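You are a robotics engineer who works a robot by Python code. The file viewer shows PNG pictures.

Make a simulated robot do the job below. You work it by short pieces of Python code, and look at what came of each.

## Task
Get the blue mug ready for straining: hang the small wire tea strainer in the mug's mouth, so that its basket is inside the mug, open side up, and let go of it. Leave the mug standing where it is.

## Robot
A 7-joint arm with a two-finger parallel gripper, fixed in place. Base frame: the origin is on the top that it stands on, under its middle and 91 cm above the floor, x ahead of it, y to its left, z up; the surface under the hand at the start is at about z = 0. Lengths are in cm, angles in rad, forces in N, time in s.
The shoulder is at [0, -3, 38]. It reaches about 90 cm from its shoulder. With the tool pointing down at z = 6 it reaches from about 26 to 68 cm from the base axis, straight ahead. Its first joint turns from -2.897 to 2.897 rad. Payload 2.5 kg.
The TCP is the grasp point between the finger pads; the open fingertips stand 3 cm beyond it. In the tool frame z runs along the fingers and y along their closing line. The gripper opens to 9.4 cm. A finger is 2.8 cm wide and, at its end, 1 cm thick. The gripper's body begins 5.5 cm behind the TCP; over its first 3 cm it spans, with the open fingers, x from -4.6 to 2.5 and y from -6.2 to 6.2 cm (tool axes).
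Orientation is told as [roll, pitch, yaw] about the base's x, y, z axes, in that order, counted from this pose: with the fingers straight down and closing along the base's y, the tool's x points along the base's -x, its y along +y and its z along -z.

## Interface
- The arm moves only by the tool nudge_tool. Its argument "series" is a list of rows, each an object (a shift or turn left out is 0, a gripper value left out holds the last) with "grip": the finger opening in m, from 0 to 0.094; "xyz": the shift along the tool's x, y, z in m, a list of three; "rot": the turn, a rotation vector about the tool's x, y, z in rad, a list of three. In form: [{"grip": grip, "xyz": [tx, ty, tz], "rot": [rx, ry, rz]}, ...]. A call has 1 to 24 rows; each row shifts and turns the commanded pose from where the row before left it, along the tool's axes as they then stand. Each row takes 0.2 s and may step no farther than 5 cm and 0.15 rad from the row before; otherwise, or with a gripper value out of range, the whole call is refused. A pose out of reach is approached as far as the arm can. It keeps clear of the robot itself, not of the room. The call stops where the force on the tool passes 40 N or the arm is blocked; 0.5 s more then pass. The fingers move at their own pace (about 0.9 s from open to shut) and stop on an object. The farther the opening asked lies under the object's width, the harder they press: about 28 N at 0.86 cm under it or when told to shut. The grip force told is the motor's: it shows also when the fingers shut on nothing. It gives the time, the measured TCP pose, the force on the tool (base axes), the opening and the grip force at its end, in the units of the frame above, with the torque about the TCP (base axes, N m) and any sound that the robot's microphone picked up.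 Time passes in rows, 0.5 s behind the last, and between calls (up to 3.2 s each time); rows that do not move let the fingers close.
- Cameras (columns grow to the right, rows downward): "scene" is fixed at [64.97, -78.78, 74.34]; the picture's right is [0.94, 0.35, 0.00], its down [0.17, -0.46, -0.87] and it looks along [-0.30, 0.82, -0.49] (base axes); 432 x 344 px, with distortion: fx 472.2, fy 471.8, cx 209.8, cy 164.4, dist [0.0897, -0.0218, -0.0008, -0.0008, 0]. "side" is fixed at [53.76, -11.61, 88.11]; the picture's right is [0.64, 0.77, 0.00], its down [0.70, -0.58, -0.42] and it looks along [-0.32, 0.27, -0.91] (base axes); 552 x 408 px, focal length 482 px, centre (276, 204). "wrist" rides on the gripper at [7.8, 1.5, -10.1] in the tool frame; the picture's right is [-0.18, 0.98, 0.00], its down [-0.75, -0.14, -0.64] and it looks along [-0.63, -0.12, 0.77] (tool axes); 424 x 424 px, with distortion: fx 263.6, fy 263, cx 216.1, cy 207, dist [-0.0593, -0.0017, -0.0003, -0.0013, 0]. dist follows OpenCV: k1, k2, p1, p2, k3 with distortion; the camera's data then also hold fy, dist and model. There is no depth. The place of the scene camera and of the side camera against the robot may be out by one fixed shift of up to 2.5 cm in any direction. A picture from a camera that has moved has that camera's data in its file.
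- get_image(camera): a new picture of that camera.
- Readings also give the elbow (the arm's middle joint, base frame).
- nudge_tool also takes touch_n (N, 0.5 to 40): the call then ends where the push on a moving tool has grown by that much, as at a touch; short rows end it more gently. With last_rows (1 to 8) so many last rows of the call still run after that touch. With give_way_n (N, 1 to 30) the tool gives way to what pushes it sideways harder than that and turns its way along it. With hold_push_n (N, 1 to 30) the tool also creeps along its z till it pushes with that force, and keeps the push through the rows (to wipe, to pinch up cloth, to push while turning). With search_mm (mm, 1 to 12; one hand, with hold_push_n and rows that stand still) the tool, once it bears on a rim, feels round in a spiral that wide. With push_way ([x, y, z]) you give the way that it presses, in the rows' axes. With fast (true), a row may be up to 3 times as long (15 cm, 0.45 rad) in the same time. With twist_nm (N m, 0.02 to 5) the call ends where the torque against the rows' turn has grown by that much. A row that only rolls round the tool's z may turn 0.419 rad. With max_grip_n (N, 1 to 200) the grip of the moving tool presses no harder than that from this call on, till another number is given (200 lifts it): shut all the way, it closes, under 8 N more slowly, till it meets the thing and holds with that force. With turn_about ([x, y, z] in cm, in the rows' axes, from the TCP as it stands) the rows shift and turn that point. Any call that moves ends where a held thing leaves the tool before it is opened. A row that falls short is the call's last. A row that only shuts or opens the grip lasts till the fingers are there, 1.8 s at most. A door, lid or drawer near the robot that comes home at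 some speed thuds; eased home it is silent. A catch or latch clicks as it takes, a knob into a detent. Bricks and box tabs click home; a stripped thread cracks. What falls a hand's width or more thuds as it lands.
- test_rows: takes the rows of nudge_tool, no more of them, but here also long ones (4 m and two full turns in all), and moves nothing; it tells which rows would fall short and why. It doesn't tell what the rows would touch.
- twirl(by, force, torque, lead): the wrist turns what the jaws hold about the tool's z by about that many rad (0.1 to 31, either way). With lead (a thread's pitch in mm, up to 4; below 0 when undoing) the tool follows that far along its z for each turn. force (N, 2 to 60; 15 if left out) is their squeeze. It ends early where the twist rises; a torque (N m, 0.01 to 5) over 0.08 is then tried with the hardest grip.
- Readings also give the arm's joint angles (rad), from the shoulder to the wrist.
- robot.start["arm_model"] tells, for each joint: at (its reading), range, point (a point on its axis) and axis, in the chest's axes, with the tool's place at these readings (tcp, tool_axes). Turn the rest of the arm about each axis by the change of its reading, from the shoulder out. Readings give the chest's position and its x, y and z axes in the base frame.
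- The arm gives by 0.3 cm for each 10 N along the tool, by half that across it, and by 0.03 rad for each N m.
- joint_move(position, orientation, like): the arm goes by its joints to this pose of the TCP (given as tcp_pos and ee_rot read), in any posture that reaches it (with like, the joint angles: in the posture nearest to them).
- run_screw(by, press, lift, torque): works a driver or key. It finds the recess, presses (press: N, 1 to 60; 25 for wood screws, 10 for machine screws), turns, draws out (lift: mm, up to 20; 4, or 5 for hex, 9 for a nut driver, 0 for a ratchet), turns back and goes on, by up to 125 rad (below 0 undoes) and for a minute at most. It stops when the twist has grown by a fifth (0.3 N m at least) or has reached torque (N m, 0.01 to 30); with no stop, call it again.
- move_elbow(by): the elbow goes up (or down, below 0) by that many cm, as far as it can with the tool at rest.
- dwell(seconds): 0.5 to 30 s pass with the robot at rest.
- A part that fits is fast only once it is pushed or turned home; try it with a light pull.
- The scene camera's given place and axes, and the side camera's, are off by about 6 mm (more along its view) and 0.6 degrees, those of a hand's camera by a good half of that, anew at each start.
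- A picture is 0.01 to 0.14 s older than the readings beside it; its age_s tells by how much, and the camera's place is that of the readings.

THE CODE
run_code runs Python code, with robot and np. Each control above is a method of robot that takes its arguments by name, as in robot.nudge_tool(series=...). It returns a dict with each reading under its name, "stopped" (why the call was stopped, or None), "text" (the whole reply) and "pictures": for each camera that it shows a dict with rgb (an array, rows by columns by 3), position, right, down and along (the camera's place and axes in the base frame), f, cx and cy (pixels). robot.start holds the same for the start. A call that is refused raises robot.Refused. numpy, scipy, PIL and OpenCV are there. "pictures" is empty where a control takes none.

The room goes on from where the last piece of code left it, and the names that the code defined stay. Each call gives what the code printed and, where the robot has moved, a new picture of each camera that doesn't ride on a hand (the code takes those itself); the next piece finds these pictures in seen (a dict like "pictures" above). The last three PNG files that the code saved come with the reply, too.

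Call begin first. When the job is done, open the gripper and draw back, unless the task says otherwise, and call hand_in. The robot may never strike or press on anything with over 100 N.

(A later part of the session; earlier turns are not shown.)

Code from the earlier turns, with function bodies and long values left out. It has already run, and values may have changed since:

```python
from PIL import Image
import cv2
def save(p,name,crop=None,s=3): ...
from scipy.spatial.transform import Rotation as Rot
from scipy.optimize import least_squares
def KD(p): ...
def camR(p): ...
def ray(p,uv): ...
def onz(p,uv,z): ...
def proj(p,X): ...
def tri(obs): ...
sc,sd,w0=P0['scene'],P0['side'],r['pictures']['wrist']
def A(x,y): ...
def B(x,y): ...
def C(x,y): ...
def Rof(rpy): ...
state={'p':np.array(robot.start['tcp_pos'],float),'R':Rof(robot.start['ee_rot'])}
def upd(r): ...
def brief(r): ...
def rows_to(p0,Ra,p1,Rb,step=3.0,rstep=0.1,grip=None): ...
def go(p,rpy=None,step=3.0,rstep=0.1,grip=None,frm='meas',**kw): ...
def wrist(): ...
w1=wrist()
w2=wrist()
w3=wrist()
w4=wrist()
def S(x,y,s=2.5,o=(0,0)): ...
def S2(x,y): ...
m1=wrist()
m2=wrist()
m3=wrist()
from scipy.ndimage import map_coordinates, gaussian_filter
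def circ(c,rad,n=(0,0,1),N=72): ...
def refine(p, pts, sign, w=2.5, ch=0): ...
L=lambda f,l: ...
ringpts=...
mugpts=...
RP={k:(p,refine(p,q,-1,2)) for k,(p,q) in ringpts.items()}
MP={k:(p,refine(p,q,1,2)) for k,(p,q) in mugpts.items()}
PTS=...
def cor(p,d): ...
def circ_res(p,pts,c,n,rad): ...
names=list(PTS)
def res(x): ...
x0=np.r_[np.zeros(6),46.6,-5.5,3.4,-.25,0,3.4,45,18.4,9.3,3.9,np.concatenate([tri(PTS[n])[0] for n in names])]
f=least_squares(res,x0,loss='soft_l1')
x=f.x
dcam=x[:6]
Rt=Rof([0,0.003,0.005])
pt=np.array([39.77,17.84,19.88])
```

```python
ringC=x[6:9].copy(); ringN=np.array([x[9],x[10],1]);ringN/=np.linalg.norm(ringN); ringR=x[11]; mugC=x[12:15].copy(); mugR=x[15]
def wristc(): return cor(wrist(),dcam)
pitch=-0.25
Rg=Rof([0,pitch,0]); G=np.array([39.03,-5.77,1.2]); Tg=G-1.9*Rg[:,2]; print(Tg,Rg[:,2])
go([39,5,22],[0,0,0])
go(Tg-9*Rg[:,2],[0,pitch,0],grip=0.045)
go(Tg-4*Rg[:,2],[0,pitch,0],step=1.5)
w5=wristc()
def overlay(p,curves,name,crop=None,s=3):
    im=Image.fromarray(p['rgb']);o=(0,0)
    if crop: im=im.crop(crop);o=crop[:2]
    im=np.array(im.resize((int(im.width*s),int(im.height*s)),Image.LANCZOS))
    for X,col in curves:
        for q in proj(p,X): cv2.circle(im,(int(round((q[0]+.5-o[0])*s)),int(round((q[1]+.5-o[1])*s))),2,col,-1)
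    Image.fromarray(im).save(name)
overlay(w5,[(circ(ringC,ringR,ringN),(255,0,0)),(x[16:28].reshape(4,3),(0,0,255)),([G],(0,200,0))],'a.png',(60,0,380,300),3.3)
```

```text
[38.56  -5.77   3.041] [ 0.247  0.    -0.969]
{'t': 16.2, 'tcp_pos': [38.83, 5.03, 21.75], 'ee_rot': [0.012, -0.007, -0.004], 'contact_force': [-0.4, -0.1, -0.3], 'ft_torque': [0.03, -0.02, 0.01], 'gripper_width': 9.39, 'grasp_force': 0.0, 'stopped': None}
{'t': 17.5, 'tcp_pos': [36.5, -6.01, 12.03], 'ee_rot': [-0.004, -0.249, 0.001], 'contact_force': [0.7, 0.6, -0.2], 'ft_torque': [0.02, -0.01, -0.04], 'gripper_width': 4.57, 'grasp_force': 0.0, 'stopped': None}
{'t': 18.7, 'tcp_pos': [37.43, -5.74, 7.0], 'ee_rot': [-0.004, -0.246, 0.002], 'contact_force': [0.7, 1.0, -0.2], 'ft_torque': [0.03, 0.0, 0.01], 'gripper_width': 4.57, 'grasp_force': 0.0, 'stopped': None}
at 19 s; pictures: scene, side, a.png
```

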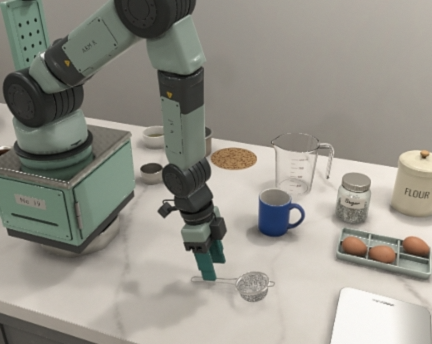

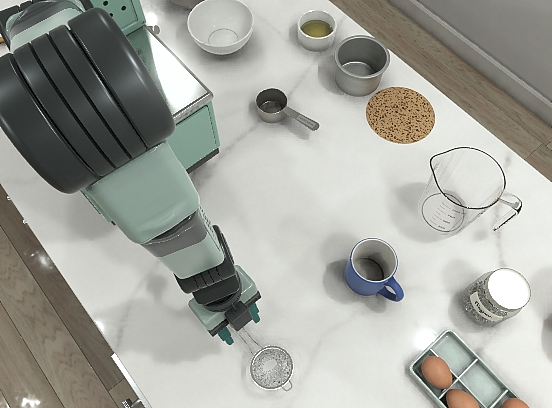

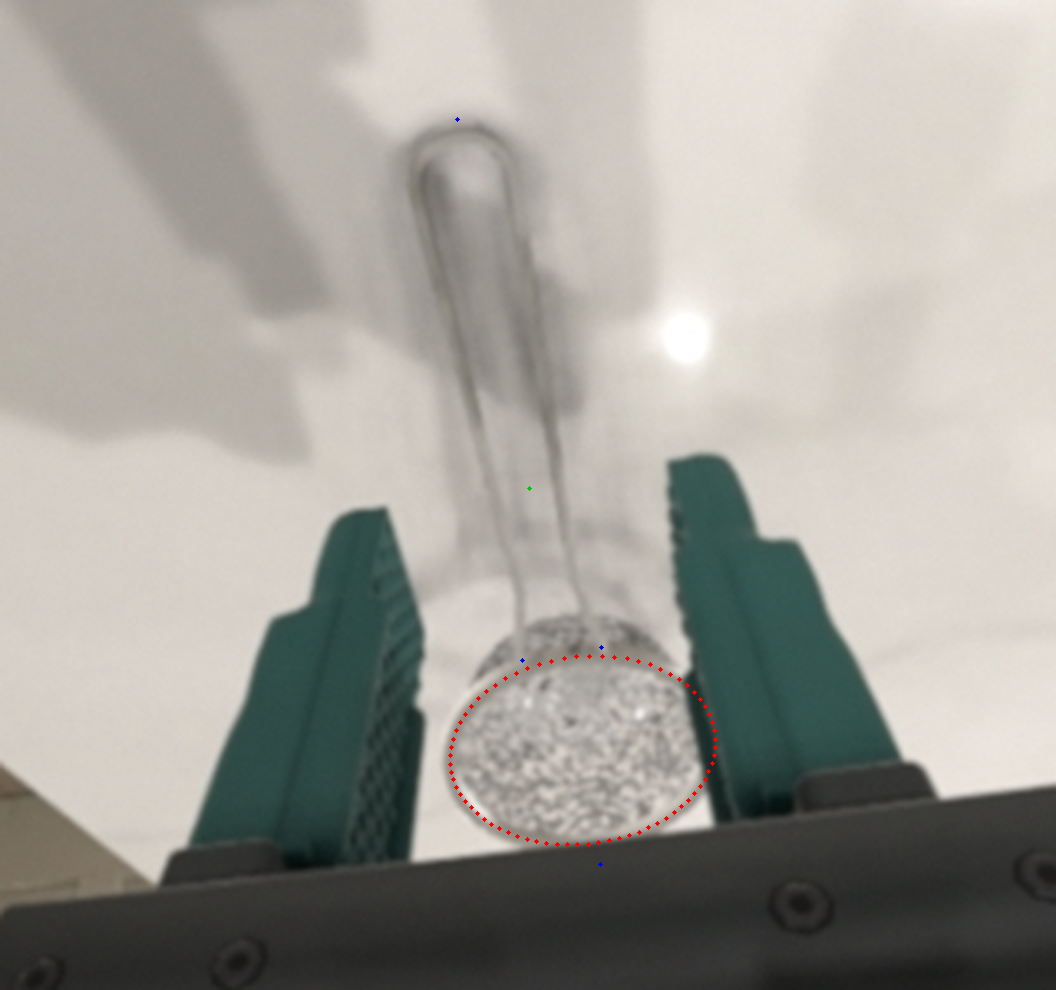

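```python
r=go(Tg,[0,pitch,0],step=0.5,touch_n=3)
w6=wristc()
overlay(w6,[(circ(ringC,ringR,ringN),(255,0,0)),(x[16:28].reshape(4,3),(0,0,255)),([G],(0,200,0))],'a.png',(60,0,380,300),3.3)
save(robot.get_image(camera='scene')['pictures']['scene'],'b.png',(170,220,300,320),8)
```

```text
{'t': 21.2, 'tcp_pos': [38.48, -5.48, 3.4], 'ee_rot': [-0.002, -0.246, 0.002], 'contact_force': [-0.1, -0.4, -0.3], 'ft_torque': [-0.02, -0.01, -0.02], 'gripper_width': 4.57, 'grasp_force': 0.0, 'stopped': 'stopped in row 9: the force on the tool passed its limit at 70 N (the readings are from after the stop); the commanded pose is now the measured one'}
at 21 s; hardest force stop 70 N; pictures: scene, side, a.png, b.png
```

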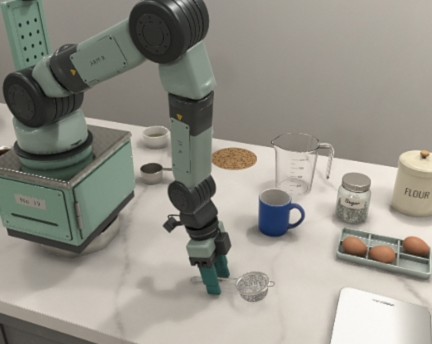

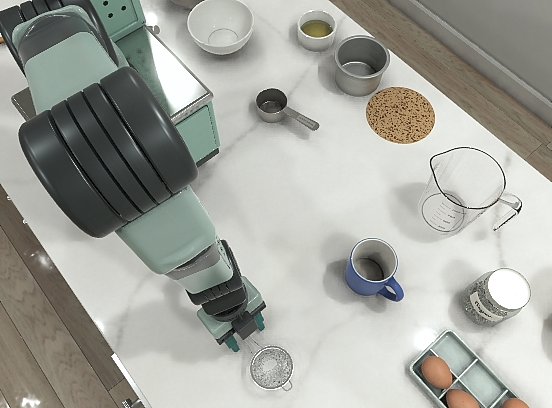

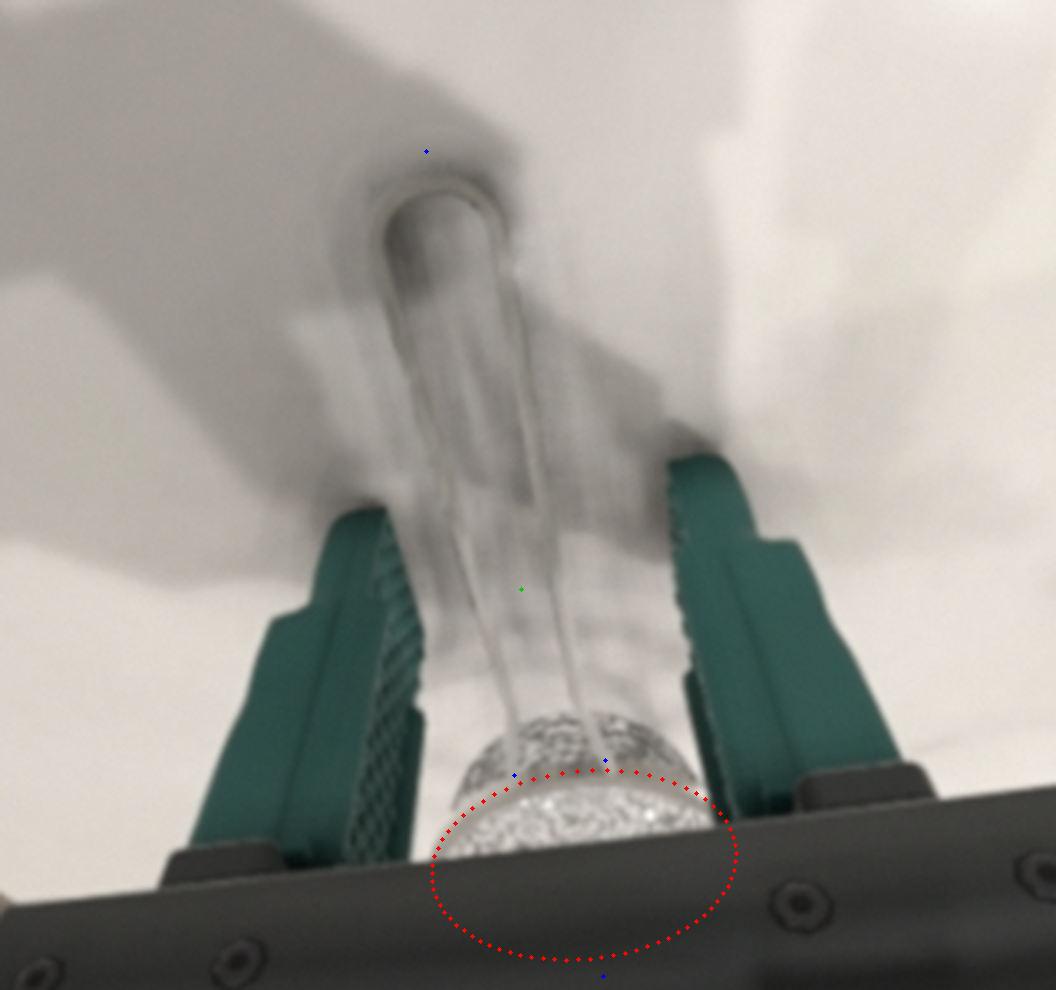

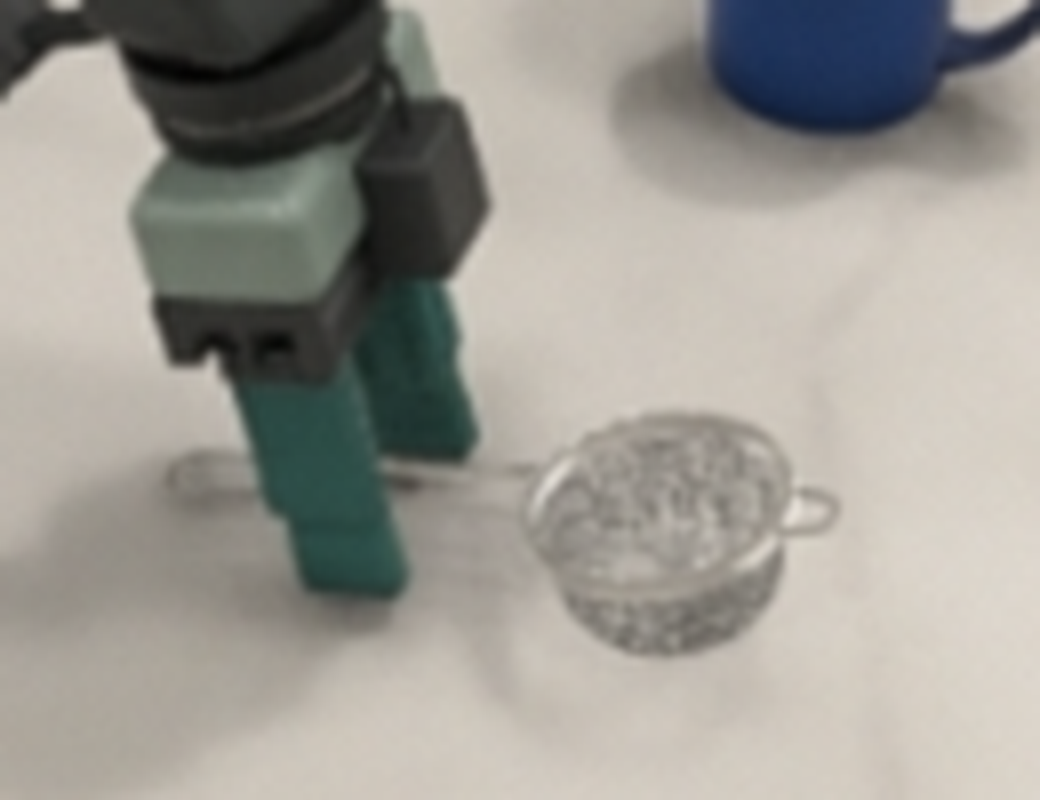

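```python
go(state['mp']+[0,-0.2,0.4],[0,pitch,0],step=0.2)
w7=wrist()
inv=lambda p: p
w5r=cor(w5,np.r_[-(Rot.from_rotvec(dcam[3:]).as_matrix()@dcam[:3]),-dcam[3:]]); w6r=cor(w6,np.r_[-(Rot.from_rotvec(dcam[3:]).as_matrix()@dcam[:3]),-dcam[3:]])
S5=lambda a,b:S(a,b,3.3,(60,0))
PTS['end']+= [(w5r,S5(459,131)),(w6r,S5(436,183))]
PTS['jL']+=[(w5r,S5(523,667)),(w6r,S5(516,785))]
PTS['jR']+=[(w5r,S5(601,655)),(w6r,S5(606,773))]
q5=refine(w5r,L(S5,[(450,760),(590,657),(714,745),(575,846),(490,685),(680,680),(670,815),(480,815)]),-1,2);q5=q5[(q5[:,0]<265)&(q5[:,1]>205)]
RP['w5']=(w5r,q5)
views=[w1,w2,w3,w4,m1,m2,m3,w5r,w6r]; vid=lambda p:[i for i,v in enumerate(views) if v is p][0]
tips_t=np.array([(1.4,-4.7,3),(-1.4,-4.7,3),(1.4,4.7,3),(-1.4,4.7,3)]); tips_uv=np.array(L(S,[(340,403),(378,494),(770,332),(767,438)]))
NP=16+3*len(names)
def res2(x):
    d=x[:6];e=x[NP:].reshape(-1,6);out=[d[:3]/0.35,d[3:]/0.006,e[:,:3].ravel()/0.1,e[:,3:].ravel()/0.003]
    cams=[cor(cor(v,d),e[i]) for i,v in enumerate(views)]
    c=x[6:9];n=np.array([x[9],x[10],1]);n/=np.linalg.norm(n)
    for k,(p,q) in RP.items(): out.append(circ_res(cams[vid(p)],q,c,n,x[11])*0.7)
    for k,(p,q) in MP.items(): out.append(circ_res(cams[vid(p)],q,x[12:15],np.array([0,0,1.]),x[15])*0.7)
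    for i,nm in enumerate(names):
        X=x[16+3*i:19+3*i]
        for p,uv in PTS[nm]: out.append((proj(cams[vid(p)],X)[0]-uv)/0.8)
    out.append([(x[18]-0.15)/0.05])
    out.append((proj(cor(m2,d),pt+tips_t@Rt.T)-tips_uv).ravel()/2.5)
    return np.concatenate(out)
f=least_squares(res2,np.r_[x[:NP],np.zeros(6*len(views))]);x2=f.x
print(x2[:6],'\nring',x2[6:12],'\nmug',x2[12:16]);[print(n,x2[16+3*i:19+3*i]) for i,n in enumerate(names)];print(np.std(f.fun),2*f.cost);print(x2[NP:].reshape(-1,6)); print(f.fun[-9:])
save(w7,'a.png',(60,0,380,300),3.3)
```

```text
{'t': 22.1, 'tcp_pos': [38.45, -5.72, 3.7], 'ee_rot': [-0.004, -0.246, 0.002], 'contact_force': [0.0, 0.3, -0.7], 'ft_torque': [0.0, -0.02, -0.02], 'gripper_width': 4.57, 'grasp_force': 0.0, 'stopped': None}
[-0.4   -0.015 -0.317  0.003 -0.001  0.001] 
ring [46.338 -5.805  3.681 -0.232  0.053  3.381] 
mug [45.044 17.938  9.535  3.701]
end [32.692 -5.801  0.113]
jL [42.901 -6.731  2.911]
jR [42.993 -4.932  2.816]
hook [50.852 -5.809  4.723]
mark [48.466 17.916  8.232]
0.3822865212941299 71.62302528315963
[[ 0.064 -0.017 -0.015 -0.    -0.002 -0.   ]
 [-0.036  0.045 -0.008  0.001  0.     0.001]
 [ 0.098  0.006  0.03  -0.001 -0.001 -0.003]
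 [-0.008  0.099  0.032  0.002 -0.     0.002]
 [ 0.003  0.     0.038  0.    -0.    -0.   ]
 [ 0.     0.011 -0.023  0.     0.001  0.   ]
 [-0.045  0.026 -0.019  0.     0.001 -0.001]
 [ 0.017  0.043  0.006  0.002  0.    -0.   ]
 [-0.054 -0.024 -0.096 -0.    -0.     0.001]]
[-0.743  0.336 -1.103  0.741 -0.367 -0.988 -0.889 -1.008 -0.321]
at 22 s; pictures: scene, side, a.png
```

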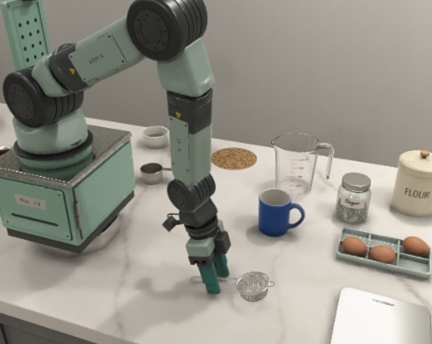

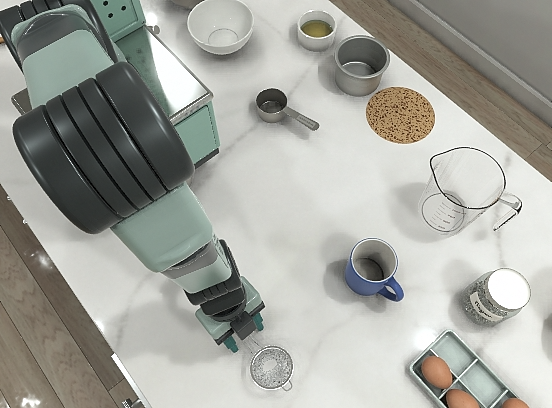

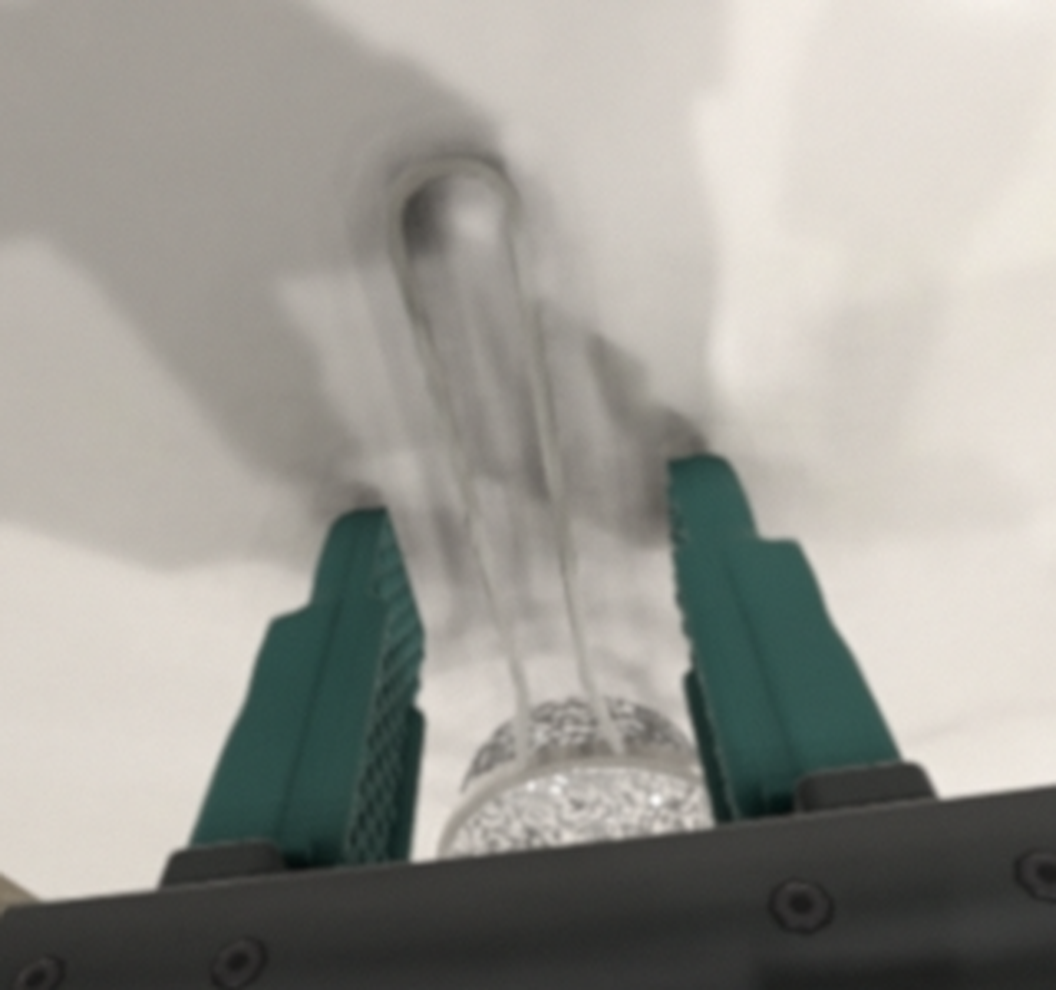

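```python
dcam=x2[:6].copy(); ringC=x2[6:9].copy(); ringN=np.array([x2[9],x2[10],1]);ringN/=np.linalg.norm(ringN); ringR=x2[11]; mugC=x2[12:15].copy(); mugR=x2[15]; feat=x2[16:28].reshape(4,3)
r=robot.nudge_tool(series=[{'grip':0.026},{},{}],max_grip_n=18);upd(r);brief(r)
r=robot.nudge_tool(series=[{'grip':0.0},{},{},{},{}],max_grip_n=18);upd(r);brief(r)
w8=wristc()
overlay(w8,[(circ(ringC,ringR,ringN),(255,0,0)),(feat,(0,0,255))],'a.png',(60,0,380,300),3.3)
save(robot.get_image(camera='scene')['pictures']['scene'],'b.png',(170,220,300,320),8)
```

```text
{'t': 23.9, 'tcp_pos': [38.45, -5.71, 3.71], 'ee_rot': [-0.004, -0.248, 0.0], 'contact_force': [-0.2, 1.1, -0.1], 'ft_torque': [0.01, -0.03, -0.01], 'gripper_width': 2.64, 'grasp_force': 0.0, 'stopped': None}
{'t': 25.5, 'tcp_pos': [38.45, -5.71, 3.71], 'ee_rot': [-0.004, -0.249, -0.001], 'contact_force': [-0.5, -0.1, 0.4], 'ft_torque': [-0.03, 0.0, -0.01], 'gripper_width': 1.69, 'grasp_force': 16.4, 'stopped': None}
at 26 s; pictures: scene, side, a.png, b.png
```

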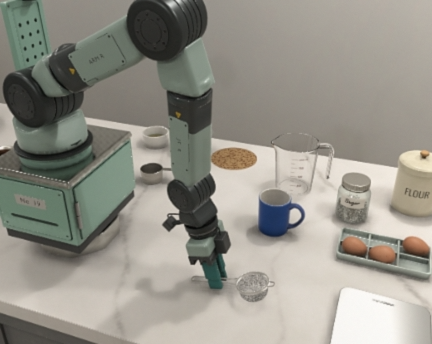

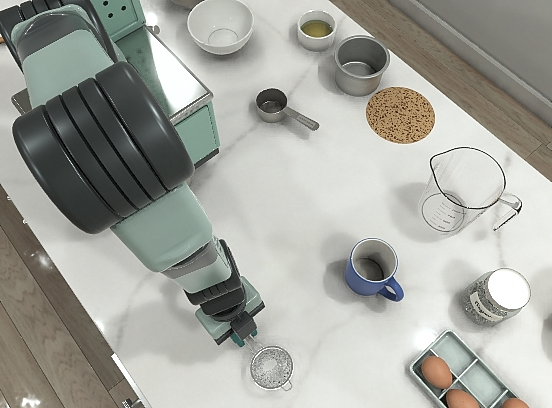

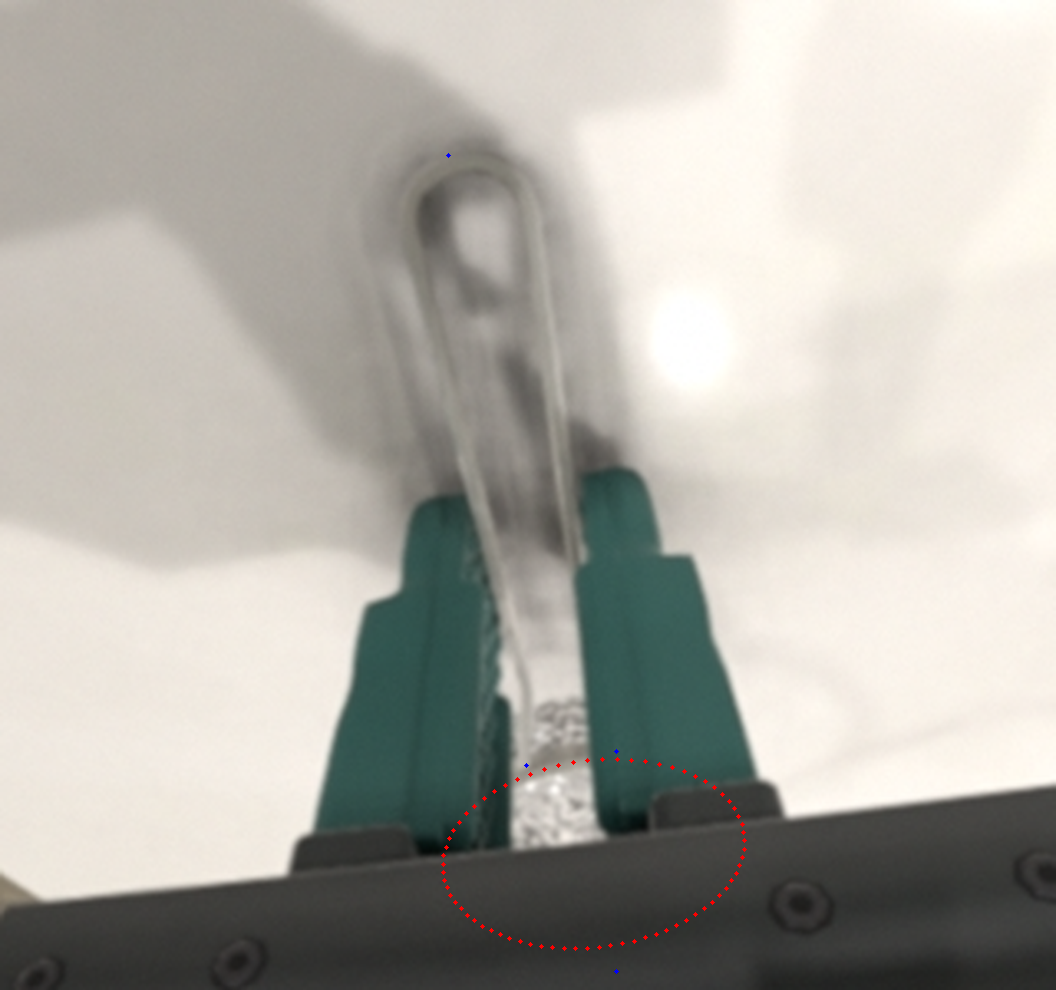

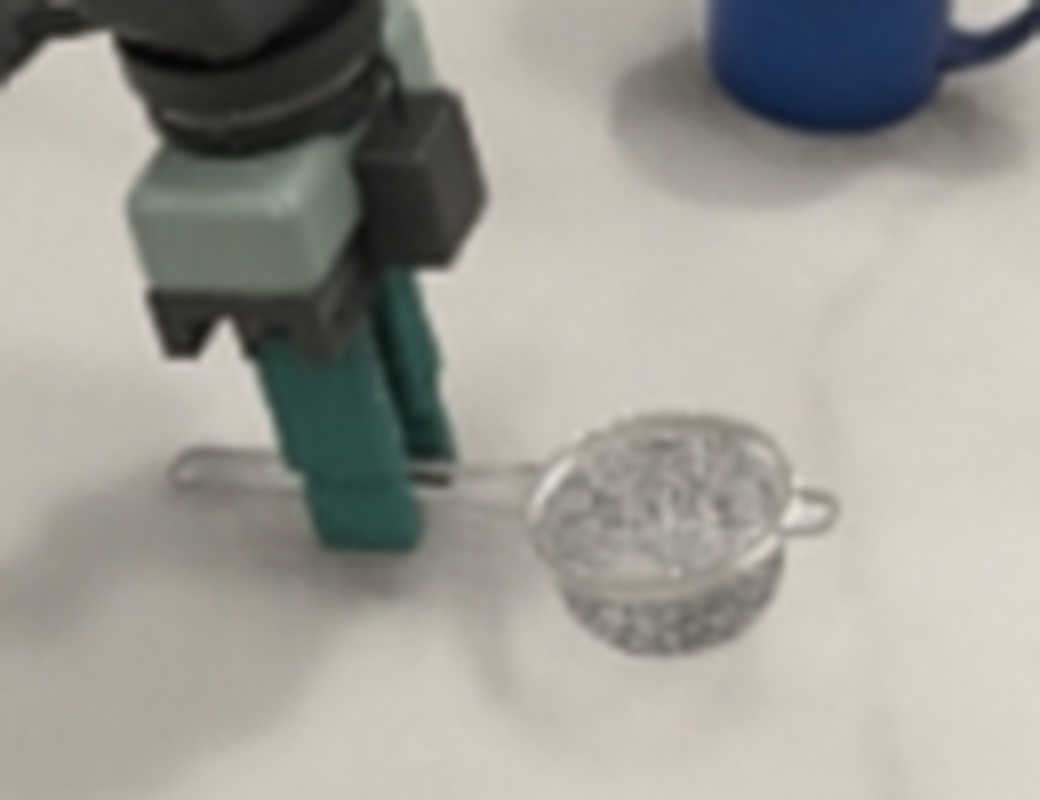

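```python
Tgr,Rgr=state['mp'].copy(),state['mR'].copy()
ringC_t=Rgr.T@(ringC-Tgr); ringN_t=Rgr.T@ringN; feat_t=(feat-Tgr)@Rgr; print(ringC_t,ringN_t,feat_t)
go(Tgr+[0,0,4],[0,pitch,0],step=0.6)
def held(): return state['mp']+state['mR']@ringC_t, state['mR']@ringN_t, state['mp']+feat_t@state['mR'].T
w9=wristc(); c,n,ft=held()
overlay(w9,[(circ(c,ringR,n),(255,0,0)),(ft,(0,0,255))],'a.png',(60,0,380,300),3.3)
save(robot.get_image(camera='scene')['pictures']['scene'],'b.png',(170,210,300,310),8)
```

```text
[-7.637 -0.079  1.972] [-0.021  0.047 -0.999] [[  6.466  -0.089   2.068]
 [ -4.118  -1.009   1.875]
 [ -4.182   0.79    1.982]
 [-12.269  -0.078   2.075]]
{'t': 27.3, 'tcp_pos': [38.37, -5.65, 7.66], 'ee_rot': [-0.003, -0.254, -0.001], 'contact_force': [-0.1, 0.7, -0.6], 'ft_torque': [0.02, 0.0, -0.01], 'gripper_width': 1.69, 'grasp_force': 16.0, 'stopped': None}
at 27 s; pictures: scene, side, a.png, b.png
```

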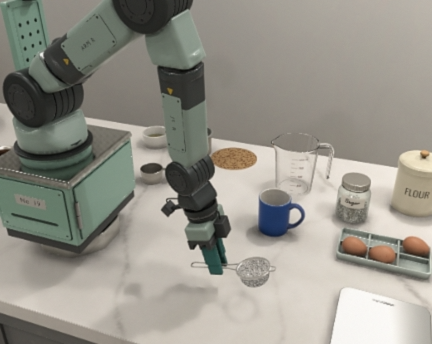

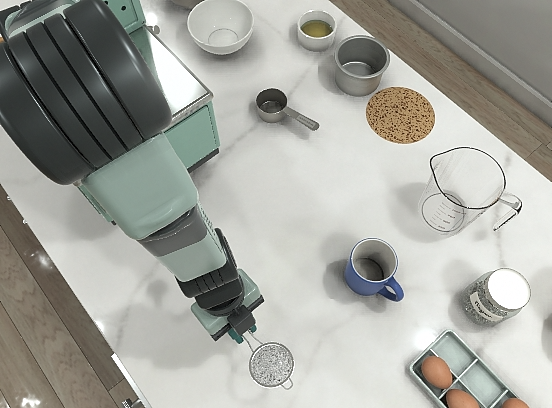

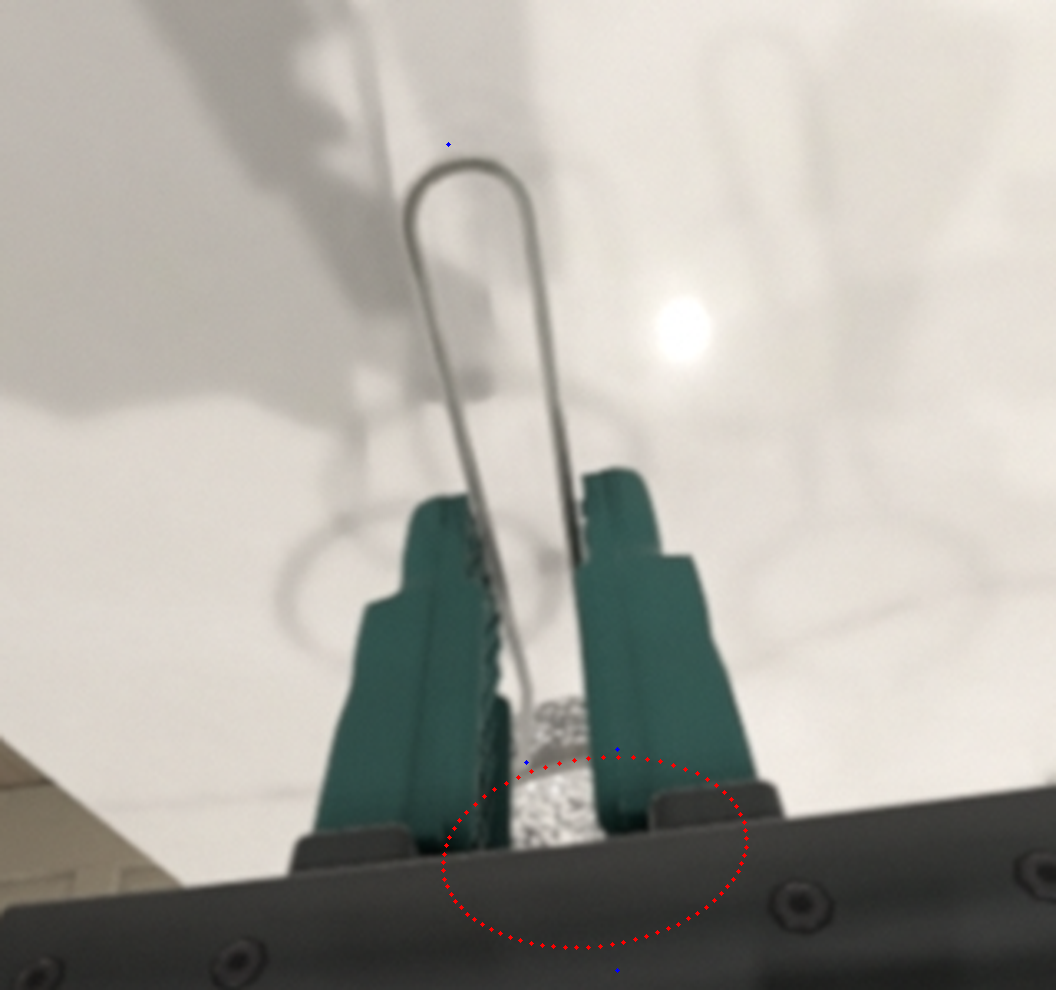

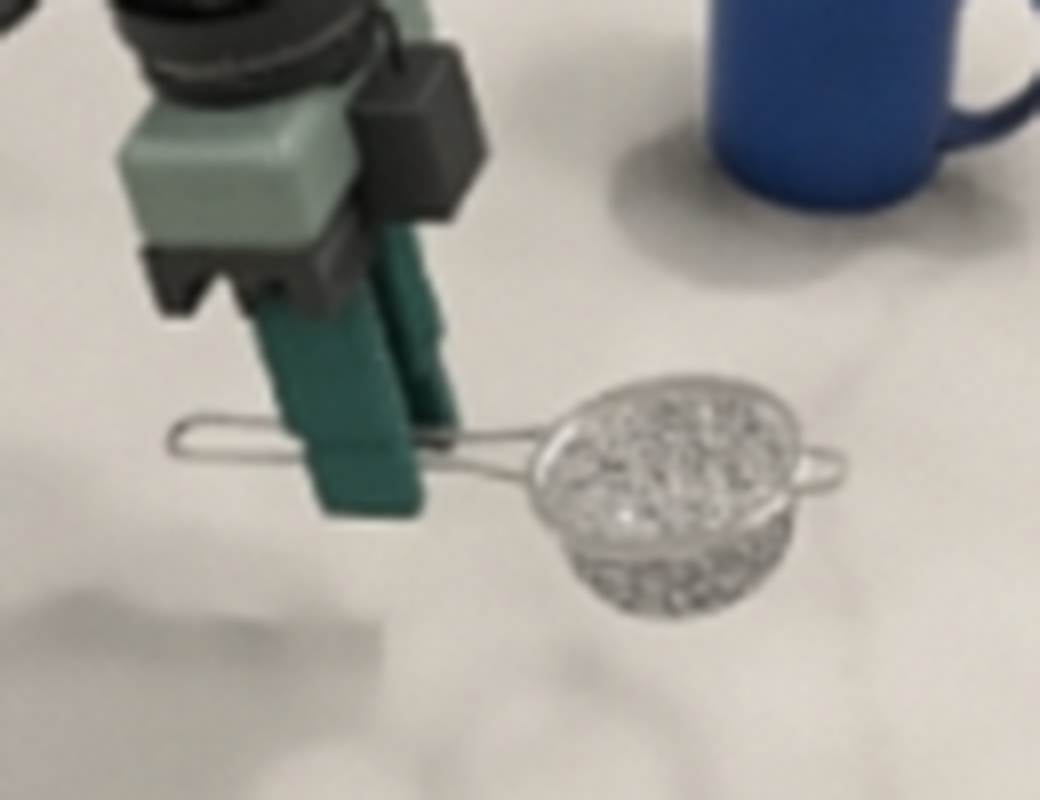

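```python
lev=[0.04,-0.005,0.0]; Rl=Rof(lev)
go([38,-5.6,19],lev,step=1.2,rstep=0.03)
ringC_t[1]=-0.05
Tm=mugC-Rl@ringC_t; print(Tm)
go(Tm+[0,0,7.5],lev,step=1.5)
go(Tm+[0,0,5],lev,step=0.5)
def look(tag=''):
    a=robot.get_image(camera='scene')['pictures']['scene'];b=robot.get_image(camera='side')['pictures']['side'];w=wristc()
    save(a,'a.png',(210,140,320,250),9);save(b,'b.png',(300,190,430,320),8)
    c,n,ft=held()
    overlay(w,[(circ(c,ringR,n),(255,0,0)),(ft,(0,0,255)),(circ(mugC,mugR),(0,200,0))],'c.png',(60,0,380,300),3.3)
    print('ring',c,n); return a,b,w
h1=look()
```

```text
{'t': 29.7, 'tcp_pos': [37.94, -5.77, 18.88], 'ee_rot': [0.047, -0.005, 0.0], 'contact_force': [0.4, 0.6, -0.7], 'ft_torque': [-0.02, 0.04, 0.02], 'gripper_width': 1.69, 'grasp_force': 16.8, 'stopped': None}
[37.397 17.909 11.469]
{'t': 33.3, 'tcp_pos': [37.52, 17.91, 18.97], 'ee_rot': [0.037, -0.008, -0.002], 'contact_force': [-0.8, 0.5, 0.1], 'ft_torque': [0.0, 0.0, 0.0], 'gripper_width': 1.69, 'grasp_force': 16.4, 'stopped': None}
{'t': 34.8, 'tcp_pos': [37.66, 18.2, 16.41], 'ee_rot': [0.036, -0.007, -0.001], 'contact_force': [0.6, -0.2, 0.7], 'ft_torque': [-0.01, 0.05, 0.02], 'gripper_width': 1.69, 'grasp_force': 16.9, 'stopped': None}
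ring [45.311 18.213 14.491] [0.014 0.011 1.   ]
at 35 s; pictures: scene, side, a.png, b.png, c.png
```

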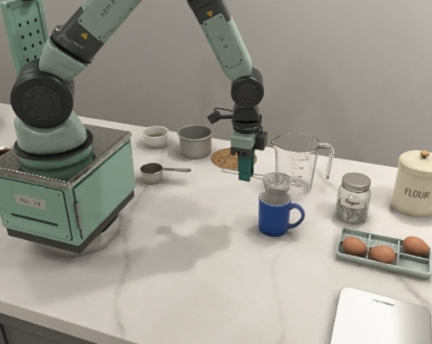

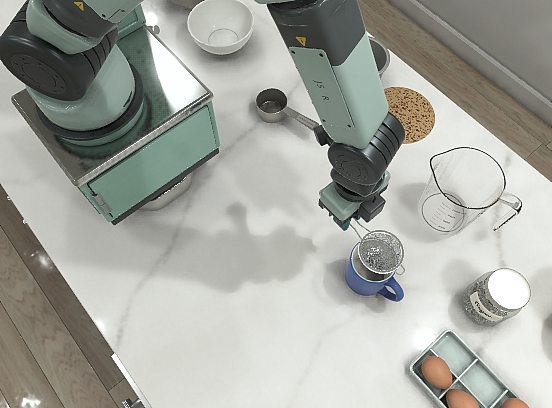

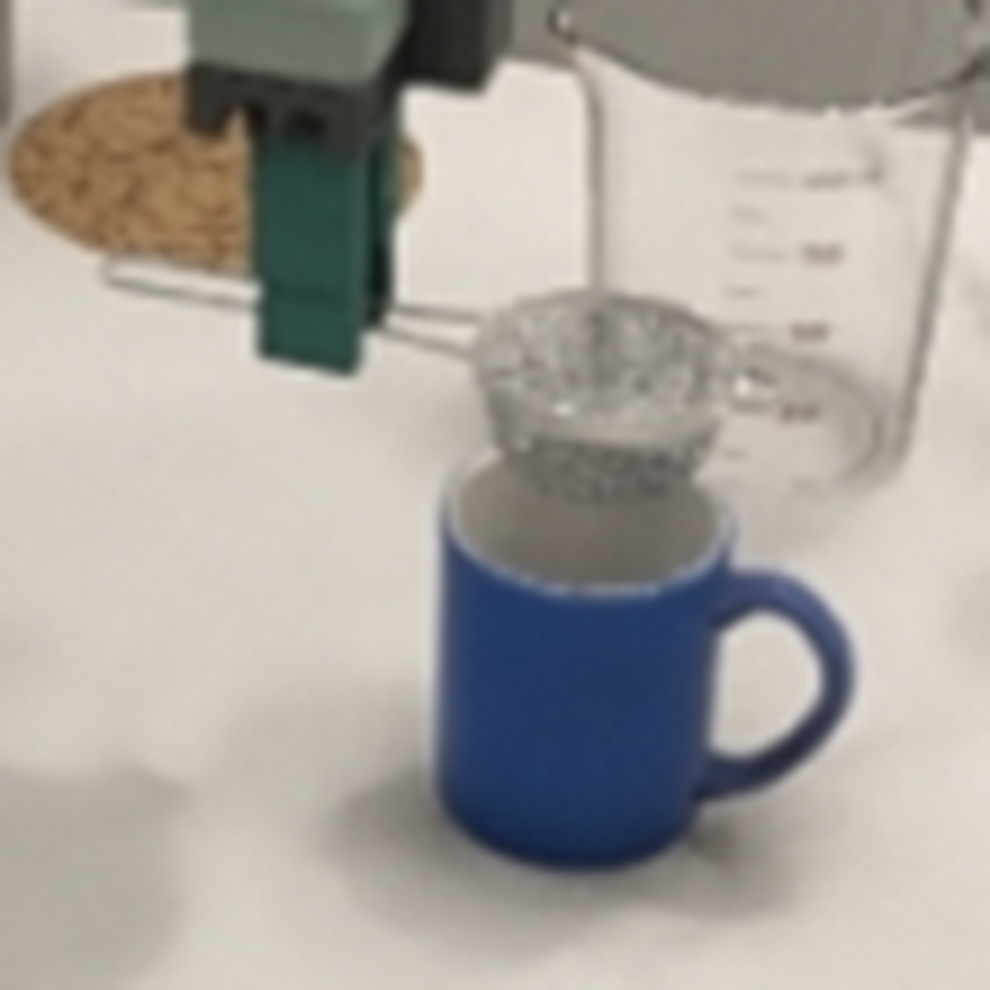

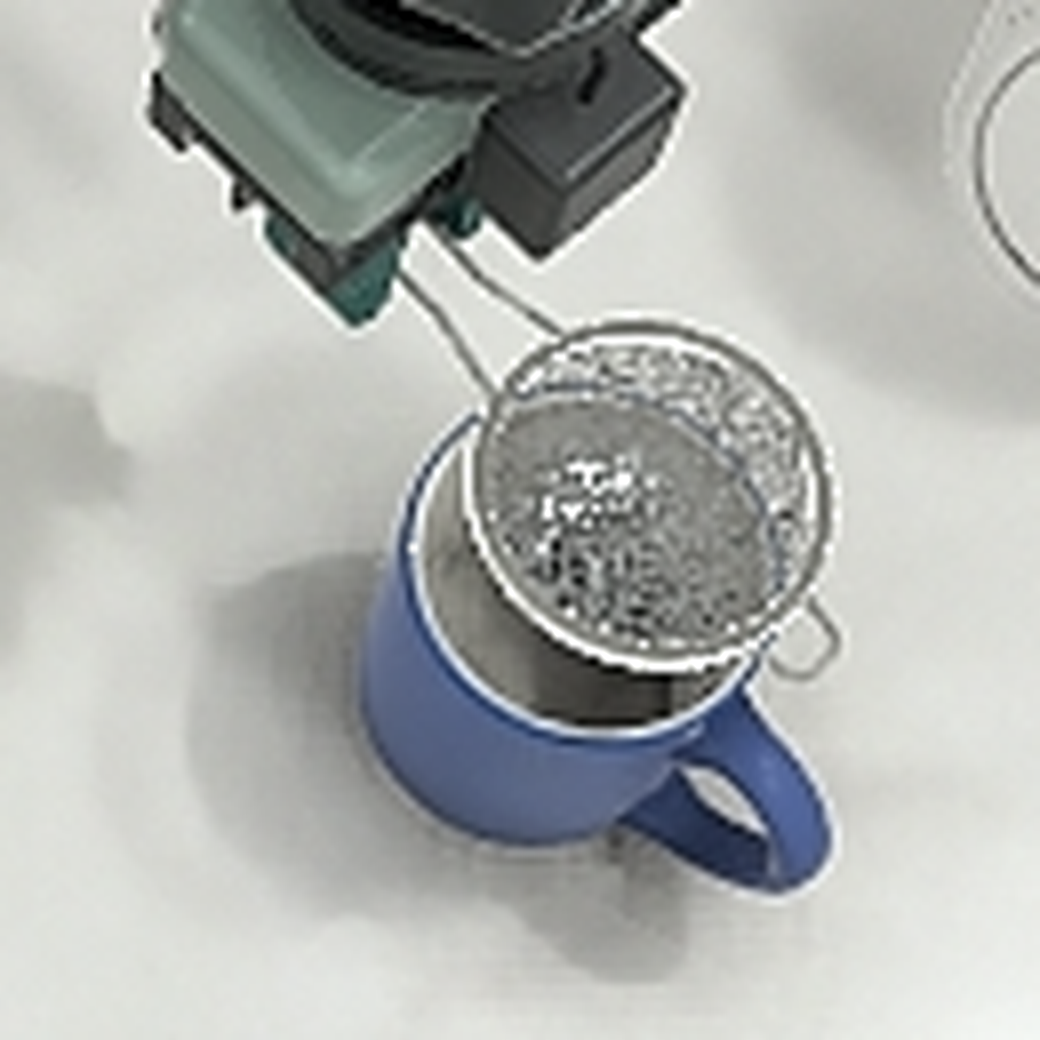

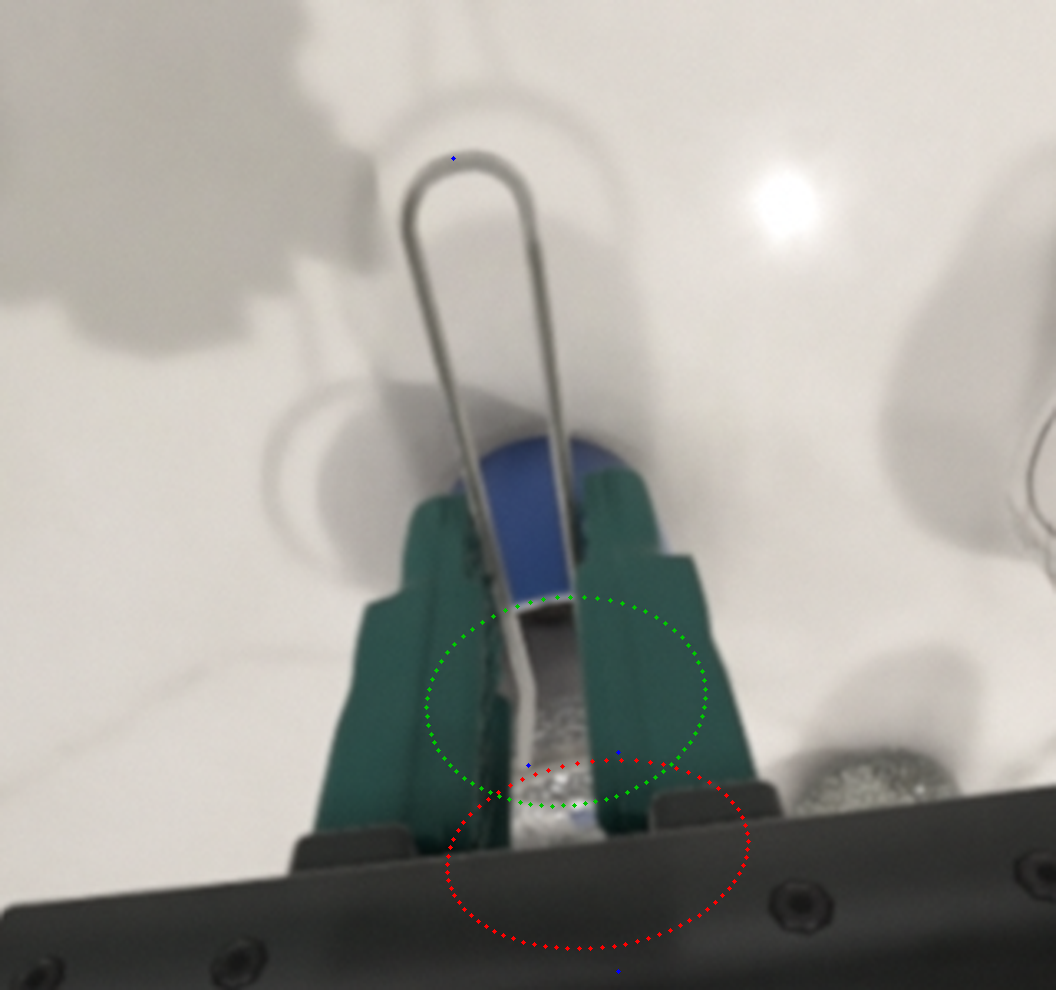

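```python
def fitc(p,q,z,n=(0,0,1.),r0=3.4,c0=(45,18)):
    n=np.array(n,float);n/=np.linalg.norm(n)
    f=least_squares(lambda v:circ_res(p,q,np.array([v[0],v[1],z]),n,v[2]),[c0[0],c0[1],r0],loss='soft_l1',f_scale=0.3);return f.x,np.std(f.fun)
qm=refine(sd,L(B,[(757,195),(862,95),(988,205),(885,305),(790,120),(950,125),(960,275),(795,272)]),1,1.5)
qr=refine(sd,L(B,[(256,738),(360,632),(463,735),(355,842),(288,662),(435,662),(435,810),(285,812)]),-1,1.5)
a,_=fitc(sd,qm,mugC[2]);b,_=fitc(sd,qr,ringC[2],ringN,c0=(46,-6));print(a,mugC,b,ringC)
Sb=lambda a,b:S(a,b,8,(300,190))
qh=refine(h1[1],L(Sb,[(478,470),(640,327),(826,500),(670,655),(530,365),(770,385),(780,610),(530,595)]),-1,1.5)
c,n,ft=held();h,_=fitc(h1[1],qh,c[2]);print(h,_,'offset',h[:2]-a[:2],'pred',c-mugC)
```

```text
[44.779 17.913  3.868] [45.044 17.938  9.535] [46.242 -6.399  3.438] [46.338 -5.805  3.681]
[44.928 17.913  3.445] 0.13116887932070656 offset [0.149 0.   ] pred [0.267 0.276 4.956]
at 35 s; pictures: none, as the robot has not moved
```

```python
def rel(d,step=0.3,extra=0,**kw):
    d=np.array(d,float);n=int(max(1,np.ceil(np.linalg.norm(d)/step)))
    r=robot.nudge_tool(series=[{'xyz':(state['mR'].T@d/n/100).tolist()}]*n+[{}]*extra,**kw);upd(r);brief(r);return r
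rel([-0.2,-0.1,-3.2],0.25,touch_n=3)
h2=look()
def ringoff(p):
    c,n,ft=held(); g=proj(p,circ(c+[-.35,-.28,0],3.44,N=12)); q=refine(p,g,-1,1.8); h,s=fitc(p,q,c[2]); print('fit',h,s,len(q),'offset',h[:2]-a[:2],'pred',c-mugC)
ringoff(h2[1])
```

```text
{'t': 37.8, 'tcp_pos': [37.08, 18.06, 13.47], 'ee_rot': [0.034, 0.002, 0.008], 'contact_force': [0.0, 0.1, -0.7], 'ft_torque': [0.01, 0.03, 0.02], 'gripper_width': 1.69, 'grasp_force': 16.6, 'stopped': None}
ring [44.713 18.138 11.482] [0.023 0.013 1.   ]
fit [44.407 17.813  3.251] 0.6635203830370044 39 offset [-0.373 -0.099] pred [-0.331  0.2    1.947]
at 38 s; pictures: scene, side, a.png, b.png, c.png
```

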